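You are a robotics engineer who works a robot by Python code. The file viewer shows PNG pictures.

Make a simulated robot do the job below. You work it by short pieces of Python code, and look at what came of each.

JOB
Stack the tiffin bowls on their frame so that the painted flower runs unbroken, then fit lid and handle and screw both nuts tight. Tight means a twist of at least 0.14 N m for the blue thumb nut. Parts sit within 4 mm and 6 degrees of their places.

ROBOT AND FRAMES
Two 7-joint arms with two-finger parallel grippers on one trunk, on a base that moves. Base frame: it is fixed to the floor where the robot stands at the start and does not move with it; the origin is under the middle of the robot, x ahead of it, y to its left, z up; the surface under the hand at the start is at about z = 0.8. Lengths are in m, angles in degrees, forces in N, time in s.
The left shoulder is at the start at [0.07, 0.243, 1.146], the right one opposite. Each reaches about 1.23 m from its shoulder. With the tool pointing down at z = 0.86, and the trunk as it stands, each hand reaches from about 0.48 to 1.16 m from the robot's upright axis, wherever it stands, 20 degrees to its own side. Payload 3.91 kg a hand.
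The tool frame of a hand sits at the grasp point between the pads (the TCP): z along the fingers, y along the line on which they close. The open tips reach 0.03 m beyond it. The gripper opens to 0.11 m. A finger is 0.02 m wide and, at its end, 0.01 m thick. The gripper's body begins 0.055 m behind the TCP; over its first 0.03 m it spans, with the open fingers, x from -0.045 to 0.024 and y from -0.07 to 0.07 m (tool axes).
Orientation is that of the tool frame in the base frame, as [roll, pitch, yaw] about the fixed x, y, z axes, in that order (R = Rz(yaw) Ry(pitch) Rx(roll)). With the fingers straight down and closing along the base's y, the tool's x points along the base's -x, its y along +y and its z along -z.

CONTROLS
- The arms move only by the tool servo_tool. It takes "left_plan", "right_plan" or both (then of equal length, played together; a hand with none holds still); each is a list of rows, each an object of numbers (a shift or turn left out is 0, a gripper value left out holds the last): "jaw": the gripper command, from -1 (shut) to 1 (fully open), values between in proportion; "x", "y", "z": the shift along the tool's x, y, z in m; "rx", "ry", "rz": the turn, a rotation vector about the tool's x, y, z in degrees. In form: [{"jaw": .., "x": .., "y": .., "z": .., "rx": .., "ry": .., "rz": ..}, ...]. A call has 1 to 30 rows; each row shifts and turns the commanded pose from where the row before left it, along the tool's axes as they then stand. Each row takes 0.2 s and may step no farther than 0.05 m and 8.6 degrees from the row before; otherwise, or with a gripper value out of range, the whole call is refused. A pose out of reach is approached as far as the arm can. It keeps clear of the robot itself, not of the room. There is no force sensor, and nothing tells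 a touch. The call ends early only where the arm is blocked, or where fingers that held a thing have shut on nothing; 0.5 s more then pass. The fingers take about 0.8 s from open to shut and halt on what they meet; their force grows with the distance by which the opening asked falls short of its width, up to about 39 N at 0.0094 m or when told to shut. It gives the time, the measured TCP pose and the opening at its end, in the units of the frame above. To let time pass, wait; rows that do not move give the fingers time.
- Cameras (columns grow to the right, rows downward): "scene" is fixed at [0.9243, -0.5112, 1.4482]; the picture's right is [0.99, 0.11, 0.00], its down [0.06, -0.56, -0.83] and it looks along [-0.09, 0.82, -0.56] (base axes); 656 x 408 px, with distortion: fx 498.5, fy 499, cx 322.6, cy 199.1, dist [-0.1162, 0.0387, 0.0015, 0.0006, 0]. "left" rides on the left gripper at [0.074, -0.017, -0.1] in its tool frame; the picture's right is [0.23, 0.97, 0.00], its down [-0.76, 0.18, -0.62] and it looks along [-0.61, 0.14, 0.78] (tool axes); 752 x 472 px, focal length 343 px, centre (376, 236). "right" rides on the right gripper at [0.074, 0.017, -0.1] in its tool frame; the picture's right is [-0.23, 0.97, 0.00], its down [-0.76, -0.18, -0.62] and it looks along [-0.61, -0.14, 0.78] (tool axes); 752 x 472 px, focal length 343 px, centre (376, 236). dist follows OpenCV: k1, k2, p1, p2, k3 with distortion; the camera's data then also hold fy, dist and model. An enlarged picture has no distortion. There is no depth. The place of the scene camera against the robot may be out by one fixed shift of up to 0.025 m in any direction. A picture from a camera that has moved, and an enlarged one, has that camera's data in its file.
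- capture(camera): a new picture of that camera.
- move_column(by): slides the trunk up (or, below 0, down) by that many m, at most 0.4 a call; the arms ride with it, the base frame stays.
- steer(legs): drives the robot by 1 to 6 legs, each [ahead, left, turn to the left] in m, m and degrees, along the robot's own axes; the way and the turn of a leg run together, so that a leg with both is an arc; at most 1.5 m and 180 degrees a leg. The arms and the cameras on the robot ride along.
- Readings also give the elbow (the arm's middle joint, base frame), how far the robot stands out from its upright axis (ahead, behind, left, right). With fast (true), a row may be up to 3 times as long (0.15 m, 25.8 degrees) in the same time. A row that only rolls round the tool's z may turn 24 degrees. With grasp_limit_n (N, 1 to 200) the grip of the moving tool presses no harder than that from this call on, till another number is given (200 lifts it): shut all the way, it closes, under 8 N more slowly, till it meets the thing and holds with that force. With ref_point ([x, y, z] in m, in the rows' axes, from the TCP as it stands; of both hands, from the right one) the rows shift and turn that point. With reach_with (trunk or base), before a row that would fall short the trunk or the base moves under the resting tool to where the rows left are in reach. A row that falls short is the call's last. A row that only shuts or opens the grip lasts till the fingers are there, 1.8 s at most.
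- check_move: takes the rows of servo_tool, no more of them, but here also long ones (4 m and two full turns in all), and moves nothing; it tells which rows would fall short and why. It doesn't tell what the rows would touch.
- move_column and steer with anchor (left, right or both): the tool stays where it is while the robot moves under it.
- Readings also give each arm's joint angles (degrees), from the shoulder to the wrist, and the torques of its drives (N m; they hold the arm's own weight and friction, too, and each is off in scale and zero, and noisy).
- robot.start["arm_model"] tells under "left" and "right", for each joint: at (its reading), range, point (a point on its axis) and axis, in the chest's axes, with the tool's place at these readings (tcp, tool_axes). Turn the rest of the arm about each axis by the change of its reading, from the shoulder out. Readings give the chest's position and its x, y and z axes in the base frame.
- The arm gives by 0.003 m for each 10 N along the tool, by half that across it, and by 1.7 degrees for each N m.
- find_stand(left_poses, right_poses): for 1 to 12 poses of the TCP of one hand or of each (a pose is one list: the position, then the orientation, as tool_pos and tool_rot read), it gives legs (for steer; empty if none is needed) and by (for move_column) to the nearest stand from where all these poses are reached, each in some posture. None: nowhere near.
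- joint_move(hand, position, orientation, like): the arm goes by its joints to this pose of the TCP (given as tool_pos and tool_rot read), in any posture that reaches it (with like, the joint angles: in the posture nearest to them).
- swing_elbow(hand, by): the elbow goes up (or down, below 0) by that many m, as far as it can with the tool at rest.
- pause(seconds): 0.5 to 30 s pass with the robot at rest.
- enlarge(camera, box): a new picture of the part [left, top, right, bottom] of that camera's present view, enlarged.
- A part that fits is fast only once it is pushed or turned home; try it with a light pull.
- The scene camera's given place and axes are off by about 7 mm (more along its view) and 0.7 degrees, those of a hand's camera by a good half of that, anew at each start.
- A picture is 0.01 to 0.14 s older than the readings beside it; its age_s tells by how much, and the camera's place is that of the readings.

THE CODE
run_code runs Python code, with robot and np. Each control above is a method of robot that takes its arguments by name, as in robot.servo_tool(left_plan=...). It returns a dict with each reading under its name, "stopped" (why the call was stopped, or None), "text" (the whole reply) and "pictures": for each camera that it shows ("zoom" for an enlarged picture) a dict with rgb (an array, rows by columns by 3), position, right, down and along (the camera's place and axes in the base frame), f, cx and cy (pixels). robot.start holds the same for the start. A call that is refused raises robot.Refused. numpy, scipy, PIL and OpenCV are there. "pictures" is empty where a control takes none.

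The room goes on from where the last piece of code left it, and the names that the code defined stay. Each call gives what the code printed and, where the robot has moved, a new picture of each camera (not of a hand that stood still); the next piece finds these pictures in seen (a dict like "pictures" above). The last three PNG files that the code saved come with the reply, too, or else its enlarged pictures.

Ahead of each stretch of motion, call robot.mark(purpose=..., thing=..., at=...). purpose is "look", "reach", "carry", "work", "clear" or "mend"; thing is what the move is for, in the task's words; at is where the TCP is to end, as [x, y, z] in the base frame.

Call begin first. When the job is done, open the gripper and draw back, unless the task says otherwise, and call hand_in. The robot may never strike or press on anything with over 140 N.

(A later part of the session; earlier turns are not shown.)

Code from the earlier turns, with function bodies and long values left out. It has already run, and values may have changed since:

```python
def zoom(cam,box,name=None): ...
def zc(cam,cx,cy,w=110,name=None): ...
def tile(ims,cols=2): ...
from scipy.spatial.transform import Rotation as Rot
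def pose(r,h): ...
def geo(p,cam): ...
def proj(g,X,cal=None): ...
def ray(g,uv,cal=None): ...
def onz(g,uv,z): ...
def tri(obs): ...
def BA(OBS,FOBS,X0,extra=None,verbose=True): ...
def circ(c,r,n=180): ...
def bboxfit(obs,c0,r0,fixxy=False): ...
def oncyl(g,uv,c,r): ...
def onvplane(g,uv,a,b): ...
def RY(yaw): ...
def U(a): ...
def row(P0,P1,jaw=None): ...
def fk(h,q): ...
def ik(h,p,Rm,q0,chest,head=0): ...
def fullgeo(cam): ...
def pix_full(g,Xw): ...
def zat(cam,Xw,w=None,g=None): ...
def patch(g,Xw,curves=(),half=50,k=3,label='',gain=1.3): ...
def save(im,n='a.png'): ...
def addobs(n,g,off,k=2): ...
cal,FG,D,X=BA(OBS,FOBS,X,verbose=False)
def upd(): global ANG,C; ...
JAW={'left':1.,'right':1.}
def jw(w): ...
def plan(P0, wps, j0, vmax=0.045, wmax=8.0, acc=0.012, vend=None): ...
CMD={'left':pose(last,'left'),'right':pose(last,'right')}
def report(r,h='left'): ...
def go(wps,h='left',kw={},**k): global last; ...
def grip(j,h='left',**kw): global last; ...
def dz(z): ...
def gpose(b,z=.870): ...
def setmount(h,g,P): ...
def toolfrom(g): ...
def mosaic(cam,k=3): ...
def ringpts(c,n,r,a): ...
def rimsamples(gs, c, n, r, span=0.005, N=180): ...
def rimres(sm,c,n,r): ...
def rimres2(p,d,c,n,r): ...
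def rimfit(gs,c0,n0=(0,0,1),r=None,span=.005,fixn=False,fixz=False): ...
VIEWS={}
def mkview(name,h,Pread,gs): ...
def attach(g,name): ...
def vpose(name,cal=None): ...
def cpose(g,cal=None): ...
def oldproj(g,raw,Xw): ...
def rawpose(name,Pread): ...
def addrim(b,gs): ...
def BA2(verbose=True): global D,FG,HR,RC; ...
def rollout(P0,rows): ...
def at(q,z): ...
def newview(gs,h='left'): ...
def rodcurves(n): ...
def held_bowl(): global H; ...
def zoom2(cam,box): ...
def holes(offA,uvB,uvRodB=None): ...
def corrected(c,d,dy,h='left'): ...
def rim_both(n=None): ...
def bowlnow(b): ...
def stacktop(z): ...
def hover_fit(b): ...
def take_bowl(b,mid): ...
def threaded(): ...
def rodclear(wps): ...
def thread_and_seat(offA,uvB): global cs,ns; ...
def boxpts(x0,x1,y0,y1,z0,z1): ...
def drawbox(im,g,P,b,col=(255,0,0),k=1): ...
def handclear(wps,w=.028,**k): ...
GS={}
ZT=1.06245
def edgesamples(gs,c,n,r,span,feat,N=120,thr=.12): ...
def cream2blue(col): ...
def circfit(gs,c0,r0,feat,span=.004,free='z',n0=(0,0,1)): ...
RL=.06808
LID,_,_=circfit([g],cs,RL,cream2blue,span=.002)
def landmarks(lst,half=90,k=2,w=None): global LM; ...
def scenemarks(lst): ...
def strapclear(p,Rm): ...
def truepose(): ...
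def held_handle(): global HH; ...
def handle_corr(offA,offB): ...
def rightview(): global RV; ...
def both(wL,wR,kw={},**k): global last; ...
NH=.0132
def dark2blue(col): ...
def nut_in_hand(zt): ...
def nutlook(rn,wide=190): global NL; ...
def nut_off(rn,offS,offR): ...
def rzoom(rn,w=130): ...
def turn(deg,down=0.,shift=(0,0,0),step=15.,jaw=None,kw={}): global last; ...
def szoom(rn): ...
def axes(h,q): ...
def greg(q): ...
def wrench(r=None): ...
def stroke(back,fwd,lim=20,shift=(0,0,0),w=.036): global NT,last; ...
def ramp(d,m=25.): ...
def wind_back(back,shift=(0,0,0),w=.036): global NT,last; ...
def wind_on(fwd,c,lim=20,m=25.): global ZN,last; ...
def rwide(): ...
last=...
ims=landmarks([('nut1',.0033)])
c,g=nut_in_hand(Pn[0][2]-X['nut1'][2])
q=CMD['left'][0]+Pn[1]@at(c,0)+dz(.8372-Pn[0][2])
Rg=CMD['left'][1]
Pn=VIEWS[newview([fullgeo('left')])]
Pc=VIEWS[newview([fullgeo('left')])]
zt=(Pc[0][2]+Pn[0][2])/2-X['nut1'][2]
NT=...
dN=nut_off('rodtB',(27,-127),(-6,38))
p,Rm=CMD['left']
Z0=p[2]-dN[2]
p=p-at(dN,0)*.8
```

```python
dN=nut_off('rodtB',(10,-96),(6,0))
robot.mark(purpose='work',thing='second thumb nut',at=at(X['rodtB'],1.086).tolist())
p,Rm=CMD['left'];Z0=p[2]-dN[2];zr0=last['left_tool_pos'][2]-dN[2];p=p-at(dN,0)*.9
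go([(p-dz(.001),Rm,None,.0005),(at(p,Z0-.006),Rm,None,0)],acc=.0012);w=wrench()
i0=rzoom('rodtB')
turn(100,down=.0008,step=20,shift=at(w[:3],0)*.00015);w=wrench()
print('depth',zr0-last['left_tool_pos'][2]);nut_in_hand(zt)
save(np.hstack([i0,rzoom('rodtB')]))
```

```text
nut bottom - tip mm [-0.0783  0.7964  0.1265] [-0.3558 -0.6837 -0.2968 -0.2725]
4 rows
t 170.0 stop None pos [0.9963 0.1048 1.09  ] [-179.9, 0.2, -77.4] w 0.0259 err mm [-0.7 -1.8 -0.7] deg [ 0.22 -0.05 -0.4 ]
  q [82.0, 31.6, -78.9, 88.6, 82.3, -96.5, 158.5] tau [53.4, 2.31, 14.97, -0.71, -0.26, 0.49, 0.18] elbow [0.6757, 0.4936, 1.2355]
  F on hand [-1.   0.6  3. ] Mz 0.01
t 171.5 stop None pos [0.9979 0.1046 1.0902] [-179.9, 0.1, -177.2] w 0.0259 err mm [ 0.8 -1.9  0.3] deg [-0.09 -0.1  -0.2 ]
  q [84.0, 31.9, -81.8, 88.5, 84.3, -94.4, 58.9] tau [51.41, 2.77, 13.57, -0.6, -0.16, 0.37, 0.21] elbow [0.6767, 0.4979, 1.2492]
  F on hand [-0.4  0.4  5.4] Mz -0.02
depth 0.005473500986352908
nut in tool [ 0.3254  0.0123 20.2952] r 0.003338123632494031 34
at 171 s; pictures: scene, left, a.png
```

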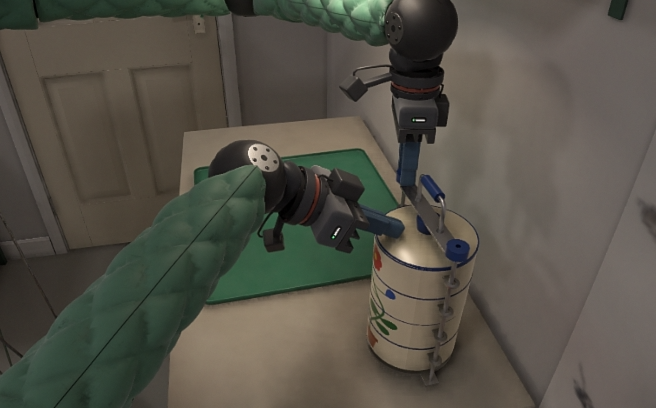

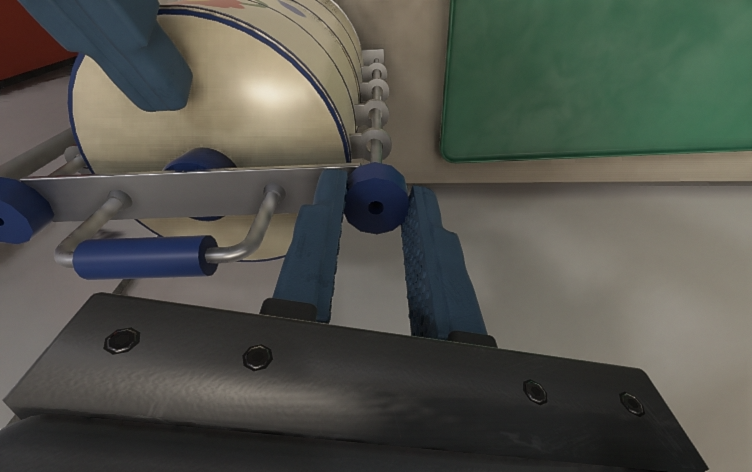

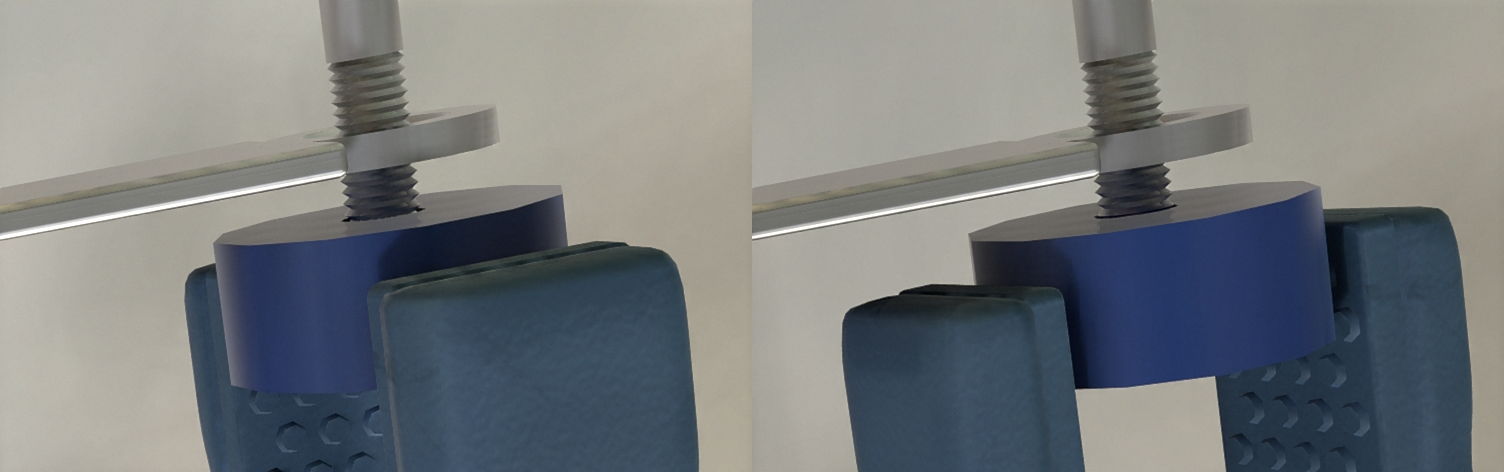

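```python
turn(222,down=0.,step=25);w=wrench()
ZN=ZT-.0052-.0009+NH;ims=[rzoom('rodtB')]
for i in range(3):
    if w[3]>.17: break
    c=wind_back(330,shift=(0,0,.0012 if i==0 else 0));w=wind_on(330,c*.8);ims.append(rzoom('rodtB'))
save(tile(ims))
```

```text
t 173.7 stop None pos [0.9957 0.1064 1.0893] [180.0, 0.0, -39.1] w 0.0259 err mm [-1.  -0.3 -0.6] deg [ 0.  -0.  -0.1]
  q [86.5, 32.2, -86.0, 88.6, 86.6, -91.8, -163.0] tau [51.2, 4.65, 13.31, -2.17, -0.47, -0.12, 0.17] elbow [0.6769, 0.4982, 1.2696]
  F on hand [-0.1 -2.4  5.5] Mz 0.02
t 177.5 stop None pos [0.9964 0.1042 1.0872] [-179.9, 0.4, -69.0] w 0.0359 err mm [-0.5 -2.3 -3.9] deg [ 0.41  0.05 -0.  ]
  q [82.2, 31.6, -79.2, 88.7, 82.7, -96.4, 166.9] tau [55.62, 3.01, 16.49, -0.19, -0.11, 0.25, 0.19] elbow [0.6732, 0.4968, 1.2351]
nut in tool [ 0.5041 -0.9312 18.9949] r 0.0033255480968813547 48
t 181.9 stop None pos [0.9963 0.105  1.0869] [-179.8, 0.1, -39.2] w 0.0263 err mm [-1.4 -1.4 -3.3] deg [ 0.22 -0.05 -0.2 ]
  q [86.8, 32.1, -86.6, 88.6, 86.7, -91.5, -162.9] tau [55.81, 1.91, 16.54, -2.06, -0.13, 0.15, 0.22] elbow [0.6768, 0.4985, 1.2751]
  F on hand [ 0.4 -0.4 -0.2] Mz -0.04
t 185.9 stop None pos [0.9974 0.1028 1.088 ] [-179.9, 0.2, -69.2] w 0.0362 err mm [-0.3 -3.6 -2.2] deg [ 0.22 -0.02 -0.2 ]
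  q [81.6, 31.4, -78.6, 88.5, 82.1, -96.7, 166.6] tau [55.94, 3.26, 16.4, -0.22, -0.2, 0.22, 0.12] elbow [0.6768, 0.4967, 1.2298]
nut in tool [-1.053   0.1339 19.617 ] r 0.003360485208498468 48
t 190.3 stop None pos [0.9974 0.1053 1.0869] [179.9, 0.0, -39.2] w 0.0265 err mm [ 0.1 -1.8 -2.4] deg [-0.08  0.06 -0.2 ]
  q [87.0, 32.3, -86.8, 88.7, 87.0, -91.1, -162.9] tau [55.47, 4.12, 15.64, -2.52, -0.48, -0.52, 0.2] elbow [0.6759, 0.4998, 1.2728]
  F on hand [ 0.9 -3.7  0.2] Mz -0.01
t 194.2 stop None pos [0.9975 0.1058 1.0867] [-179.9, 0.2, -69.2] w 0.0366 err mm [ 0.2 -1.3 -2.6] deg [ 0.22 -0.02 -0.2 ]
  q [82.0, 31.7, -79.3, 88.7, 82.4, -96.1, 166.7] tau [55.03, 3.96, 16.71, -0.62, -0.11, 0.15, 0.12] elbow [0.6738, 0.5009, 1.2323]
nut in tool [ 0.9446  0.1017 18.4751] r 0.0033303904181842463 48
t 198.5 stop None pos [0.9972 0.1055 1.0864] [179.9, 0.1, -39.3] w 0.0266 err mm [-0.3 -0.9 -2. ] deg [-0.01  0.14 -0.3 ]
  q [86.6, 32.1, -86.6, 88.5, 86.8, -91.4, -163.1] tau [53.51, 1.06, 16.17, -2.48, -0.88, 1.54, 0.25] elbow [0.6777, 0.5022, 1.2717]
  F on hand [-5.9  3.   3.5] Mz -0.06
at 199 s; pictures: scene, left, a.png
```

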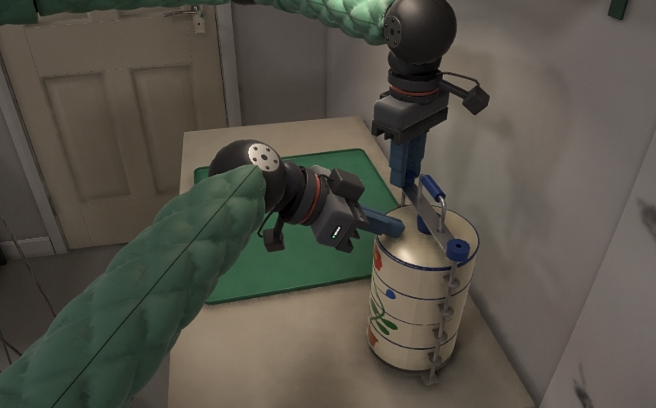

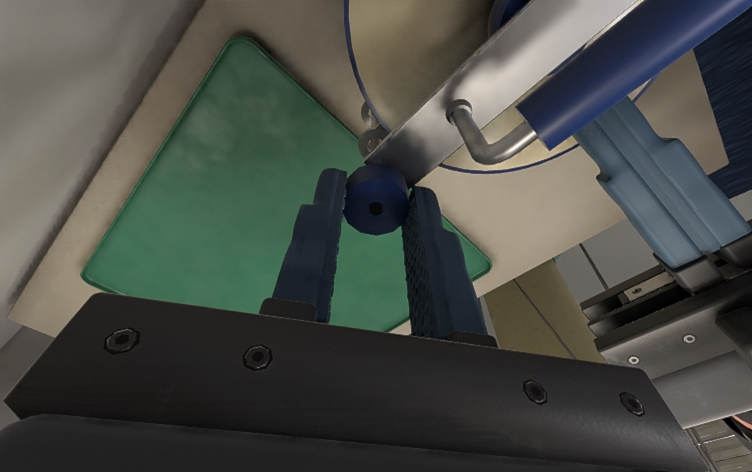

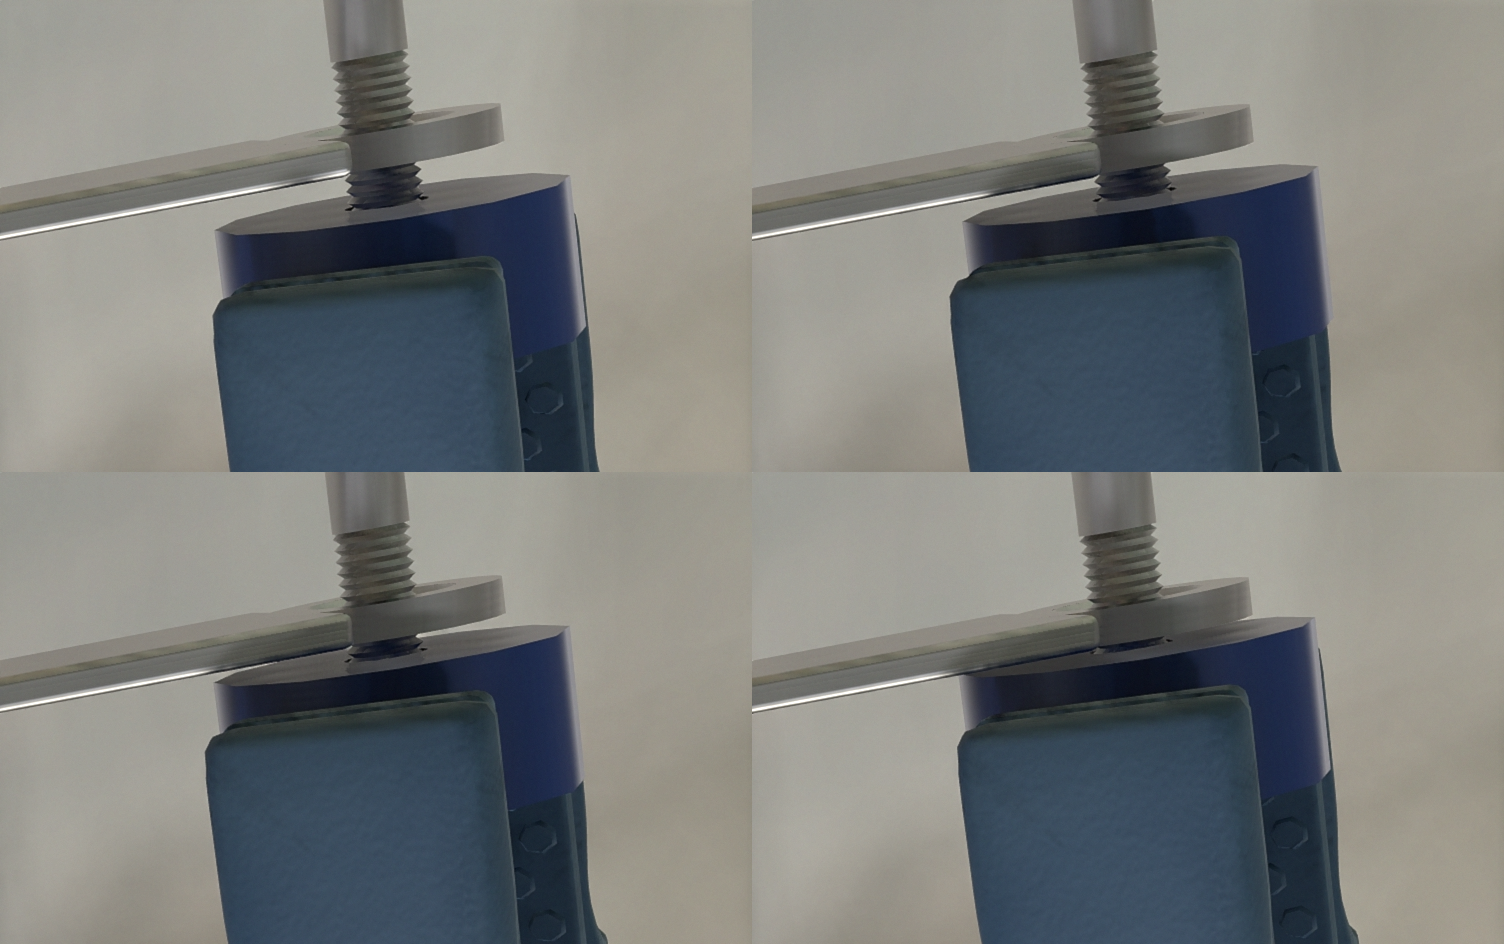

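```python
c=wind_back(300);w=wind_on(180,c*.6,lim=25)
for i in range(6):
    if w[3]>.2: break
    turn(20,step=20);w=wrench()
ws=[w]
for i in range(2):
    last=robot.pause(seconds=.5);ws.append(wrench())
print(np.mean(ws,0));report(last)
save(tile([rzoom('rodtA'),rzoom('rodtB')]))
```

```text
t 202.0 stop None pos [0.9965 0.1063 1.0835] [180.0, -0.1, -98.9] w 0.0365 err mm [-1.  -0.1 -4.9] deg [-0.1   0.02  0.1 ]
  q [82.1, 31.8, -79.8, 88.7, 82.7, -95.5, 136.9] tau [56.21, 2.76, 16.41, -0.03, -0.21, 0.29, 0.2] elbow [0.6722, 0.4958, 1.2372]
nut in tool [ 0.793  -0.6307 16.8436] r 0.003315084932803738 47
t 205.3 stop None pos [0.9961 0.1042 1.0834] [179.9, -0.1, 81.0] w 0.0267 err mm [-1.7 -1.7 -4.5] deg [ 0.08 -0.11 -0.  ]
  q [85.8, 32.1, -85.3, 88.7, 85.8, -92.0, -42.7] tau [54.59, 2.18, 15.75, -1.44, -0.03, 0.11, 0.09] elbow [0.6753, 0.4992, 1.2617]
  F on hand [ 0.8 -0.2  1.1] Mz 0.09
t 206.1 stop None pos [0.9971 0.1054 1.0828] [179.9, 0.1, 61.2] w 0.0267 err mm [-0.7 -0.5 -5.1] deg [-0.14 -0.04  0.2 ]
  q [85.7, 32.2, -85.0, 88.6, 85.8, -92.2, -62.5] tau [55.53, 1.07, 15.8, -0.69, 0.05, 0.19, -0.03] elbow [0.6762, 0.5004, 1.2626]
  F on hand [1.  0.5 0.5] Mz 0.22
  F on hand [1.1 0.8 0.6] Mz 0.25
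  F on hand [1.1 1.2 0.7] Mz 0.21
[1.0569 0.7996 0.6157 0.2262]
t 207.1 stop None pos [0.9971 0.1053 1.0828] [179.9, 0.1, 61.2] w 0.0267 err mm [-0.7 -0.6 -5.1] deg [-0.14 -0.04  0.2 ]
  q [85.7, 32.2, -85.0, 88.6, 85.7, -92.2, -62.5] tau [54.84, 1.81, 16.14, -0.55, 0.2, 0.37, -0.03] elbow [0.6762, 0.5004, 1.2626]
at 207 s; pictures: scene, left, a.png
```

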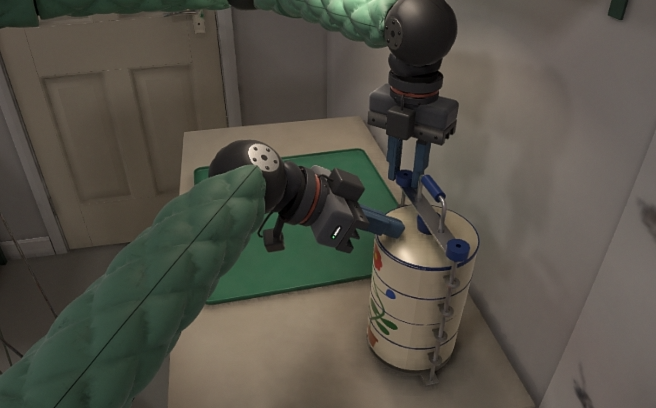

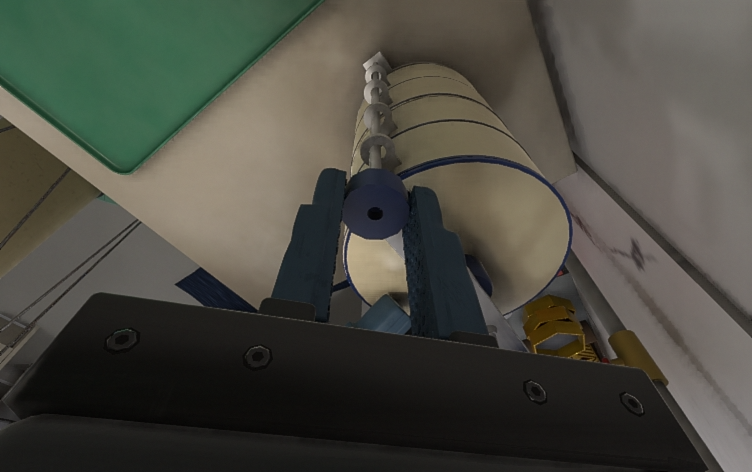

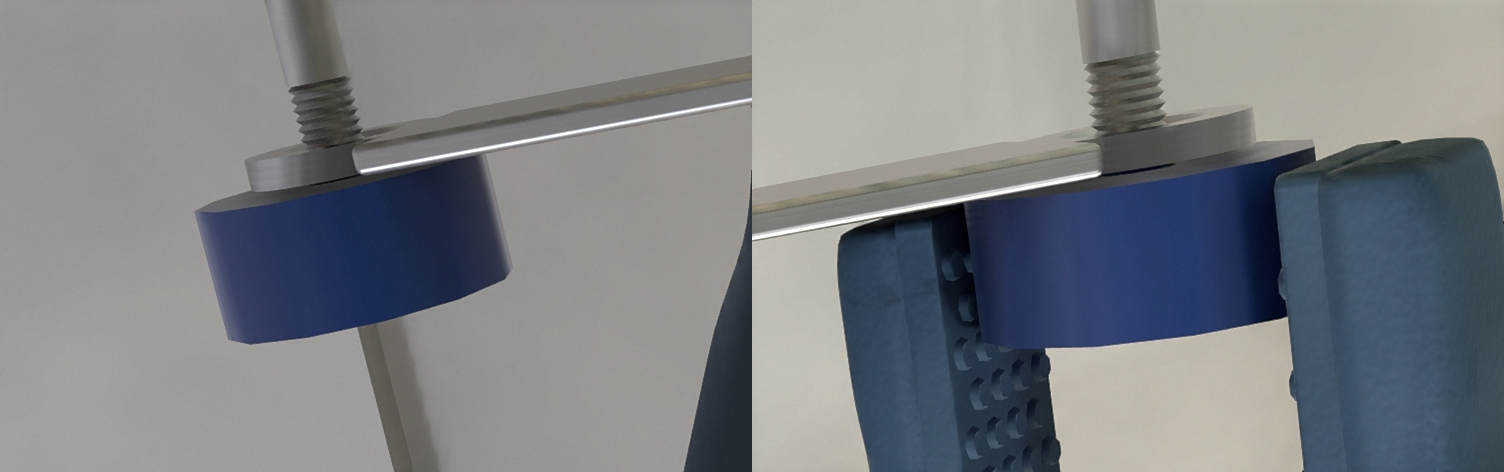

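```python
turn(10,step=8,down=-.0003);ws=[wrench()]
for i in range(2):
    last=robot.pause(seconds=.5);ws.append(wrench())
print(np.mean(ws,0));report(last)
save(tile([rzoom('rodtA'),rzoom('rodtB')]))
```

```text
t 207.9 stop None pos [0.9971 0.1051 1.0829] [-179.9, 0.0, 51.3] w 0.0266 err mm [-0.7 -0.8 -5.3] deg [0.06 0.08 0.3 ]
  q [86.3, 32.1, -85.8, 88.6, 86.3, -91.9, -72.5] tau [57.91, 2.13, 17.01, -2.1, -0.29, 0.23, 0.08] elbow [0.6775, 0.4955, 1.2663]
  F on hand [-0.5 -0.4 -1.8] Mz 0.1
  F on hand [-0.2  0.2 -2.3] Mz 0.09
  F on hand [-0.   0.2 -2.7] Mz 0.18
[-0.2272 -0.0203 -2.2709  0.1227]
t 208.9 stop None pos [0.9971 0.1051 1.0829] [-179.9, 0.0, 51.3] w 0.0266 err mm [-0.7 -0.8 -5.3] deg [0.06 0.08 0.3 ]
  q [86.3, 32.1, -85.8, 88.6, 86.3, -91.9, -72.6] tau [58.07, 2.02, 17.8, -1.23, -0.17, 0.3, 0.01] elbow [0.6775, 0.4955, 1.2663]
at 209 s; pictures: scene, left, a.png
```

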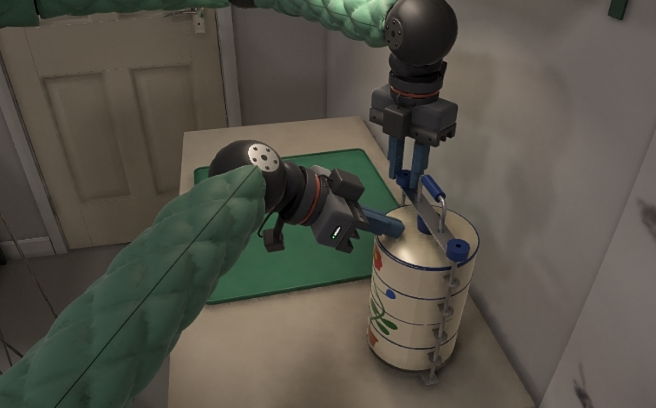

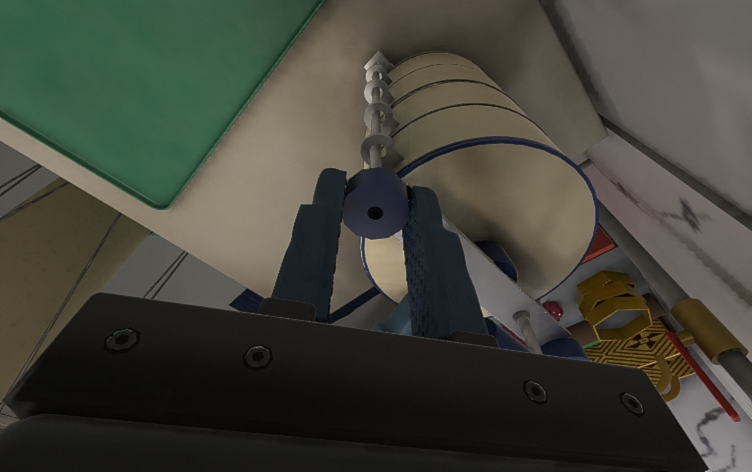

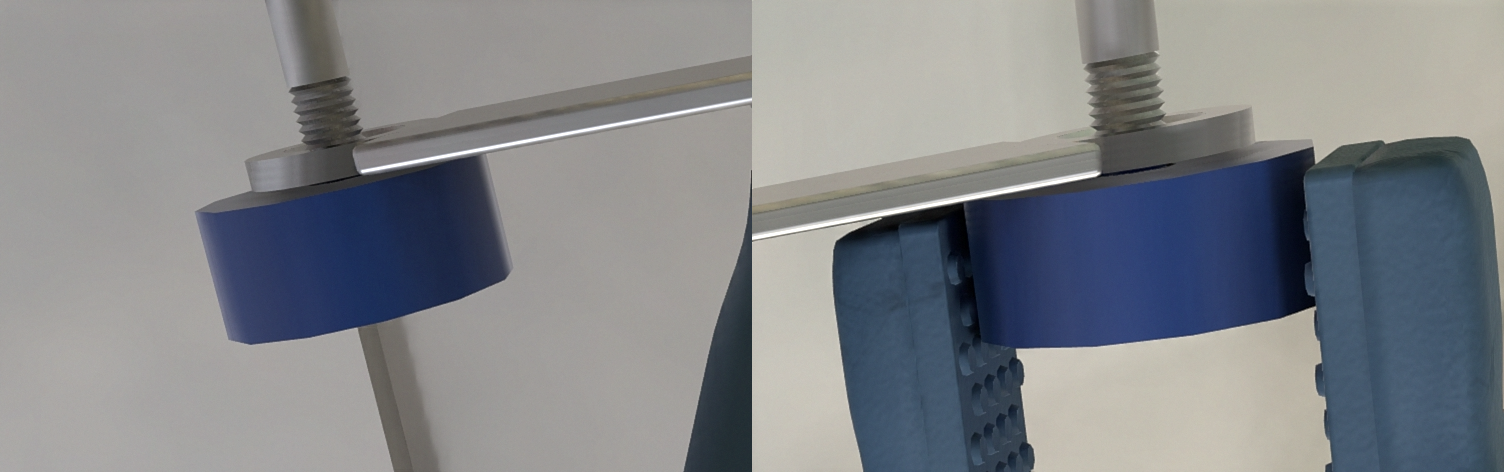

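```python
a0=rzoom('rodtB')
grip(-1,grasp_limit_n=39)
turn(8,step=4);ws=[wrench()]
for i in range(2):
    last=robot.pause(seconds=.5);ws.append(wrench())
print(np.mean(ws,0));report(last)
save(tile([a0,rzoom('rodtB')]))
```

```text
t 209.4 stop None pos [0.9972 0.1051 1.0829] [-179.8, 0.0, 51.2] w 0.0264 err mm [-0.6 -0.8 -5.3] deg [0.13 0.16 0.2 ]
  q [86.3, 32.1, -85.8, 88.6, 86.3, -91.9, -72.7] tau [57.42, 1.94, 18.21, -1.16, -0.24, 0.3, -0.03] elbow [0.6775, 0.4955, 1.2663]
t 210.2 stop None pos [0.9973 0.1052 1.083 ] [-179.8, 0.0, 43.3] w 0.0261 err mm [-0.5 -0.7 -5.2] deg [0.15 0.14 0.3 ]
  q [86.2, 32.1, -85.7, 88.5, 86.3, -92.0, -80.5] tau [56.76, 1.25, 17.96, -1.09, -0.23, 0.27, -0.06] elbow [0.679, 0.496, 1.2638]
  F on hand [-0.1  0.2 -2.1] Mz 0.25
  F on hand [ 0.1  0.3 -2.2] Mz 0.26
  F on hand [-0.1  0.4 -2.2] Mz 0.35
[-0.025   0.3038 -2.1675  0.2879]
t 211.2 stop None pos [0.9974 0.1052 1.083 ] [-179.8, -0.1, 43.2] w 0.026 err mm [-0.4 -0.7 -5.2] deg [0.21 0.06 0.2 ]
  q [86.2, 32.1, -85.7, 88.5, 86.3, -92.0, -80.6] tau [57.24, 2.72, 17.79, -0.62, -0.12, 0.4, -0.17] elbow [0.679, 0.496, 1.2638]
at 211 s; pictures: scene, left, a.png
```

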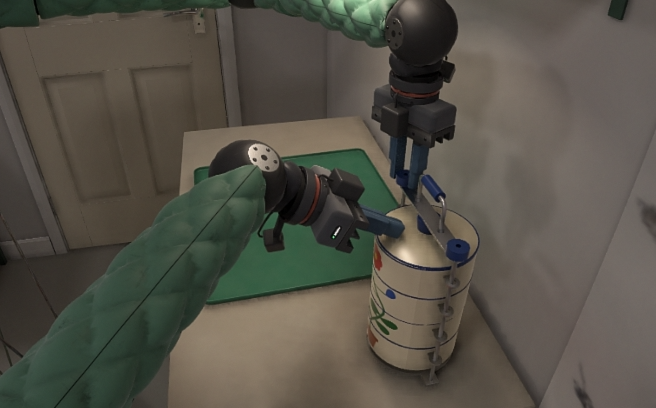

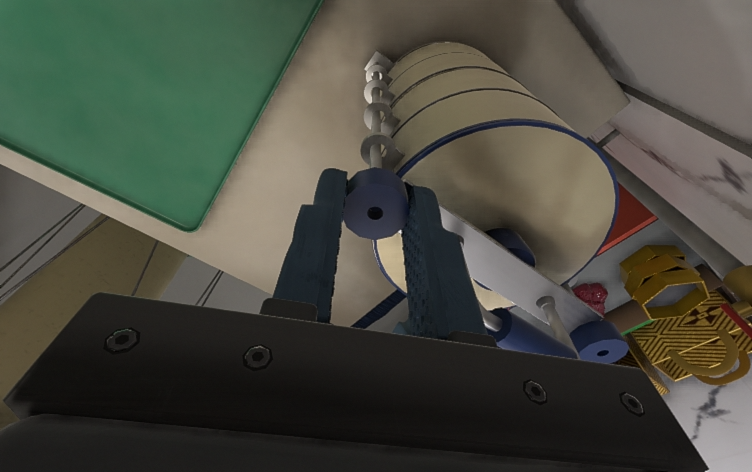

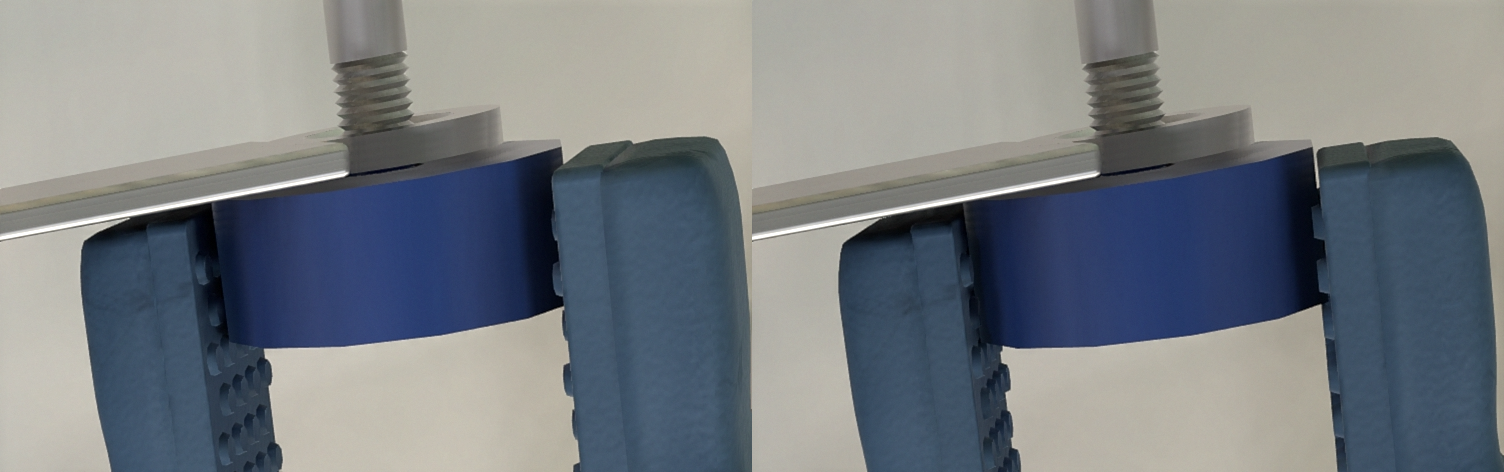

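```python
p,Rm=CMD['left'];pr,Rr=CMD['right']
pe=np.array([.86,.25,1.15]);robot.mark(purpose='clear',thing='tiffin',at=pe.tolist())
grip(jw(.038),grasp_limit_n=200)
wL=[(at(p,1.125)+.006*U(110),Rm,None,.02),(at(p,1.145)+[-.035,.05,0],Rm,None,.02),(pe,Rm,1,0)]
Re=RY(200)@Rot.from_euler('y',-38,degrees=True).as_matrix()
wR=[(pr+dz(.03),Rr,None,.012),(pr+dz(.03)-.16*U(20),Re,1,0)]
a,_=plan(CMD['left'],wL,JAW['left'],acc=.008);b,_=plan(CMD['right'],wR,-1,acc=.006)
n=max(len(a),len(b));a+=[{'x':0.}]*(n-len(a));b+=[{'x':0.}]*(n-len(b))
print(robot.check_move(left_plan=a,right_plan=b)['text'])
last=robot.servo_tool(left_plan=a,right_plan=b);CMD['left']=(pe,Rm);CMD['right']=(wR[-1][0],Re);report(last);report(last,'right')
g=zat('scene',LID,w=135);circfit([g],LID,RL,cream2blue,span=.003)
gs=zat('scene',at(LID,.96),w=380);gr=zat('right',at(LID,.95),w=560)
save(tile([np.clip(gs['rgb']*1.3,0,255).astype(np.uint8),gr['rgb'][::-1,::-1]]))
```

```text
t 211.7 stop None pos [0.9966 0.1051 1.0849] [-179.8, 0.0, 42.8] w 0.0381 err mm [-1.2 -0.8 -3.3] deg [ 0.15  0.14 -0.2 ]
  q [86.2, 32.1, -85.7, 88.5, 86.3, -92.1, -81.0] tau [55.5, 1.85, 16.42, -1.67, -0.06, 0.14, 0.17] elbow [0.6759, 0.5004, 1.2683]
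every row is in reach
t 215.1 stop None pos [0.8595 0.2477 1.1461] [180.0, -0.1, 42.8] w 0.1099 err mm [-0.5 -2.3 -3.9] deg [ 0.07 -0.07 -0.2 ]
  q [88.8, 52.9, -83.0, 111.4, 90.9, -95.6, -78.8] tau [43.95, 1.79, 15.44, -2.84, -0.23, 0.34, 0.17] elbow [0.5558, 0.6484, 1.2938]
t 215.1 stop None pos [ 0.8124 -0.052   1.0757] [-180.0, 38.1, -160.0] w 0.1101 err mm [-0.9 -0.5  1. ] deg [ 0.03 -0.09  0.  ]
  q [74.5, 42.9, -81.0, 128.8, -135.0, 79.2, -113.9] tau [44.22, -2.08, 17.59, 3.44, -0.46, 0.2, -0.61] elbow [0.6055, -0.5864, 1.1881]
circle [1.0281 0.0267 1.022 ] tilt [-0.01 -0.03] r 0.06808 n 103 med mm 0.045
at 215 s; pictures: scene, right, left, a.png
```

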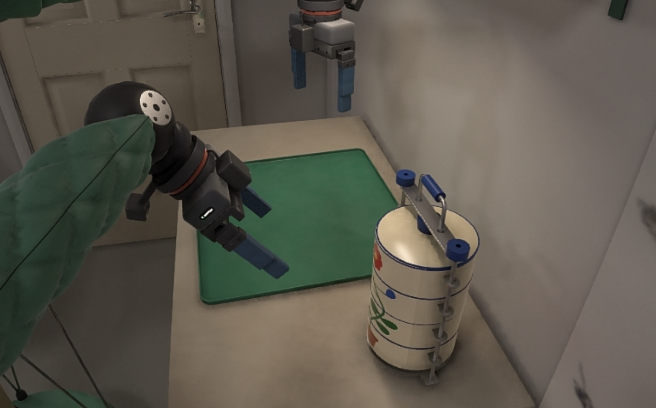

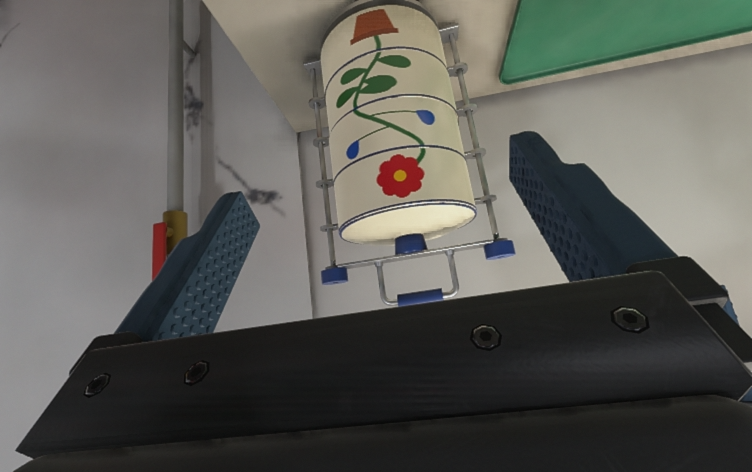

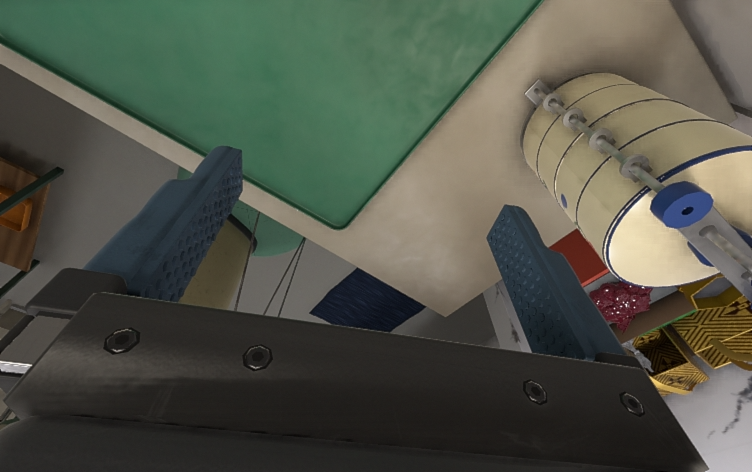

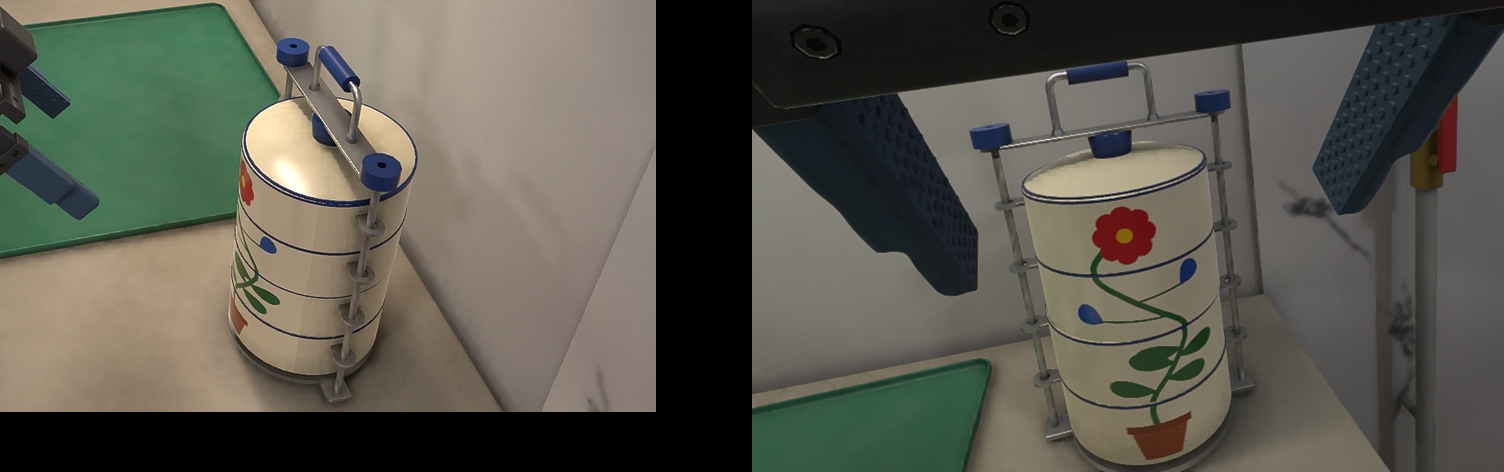

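Request:
hand_in()

```text
Handed in.
```

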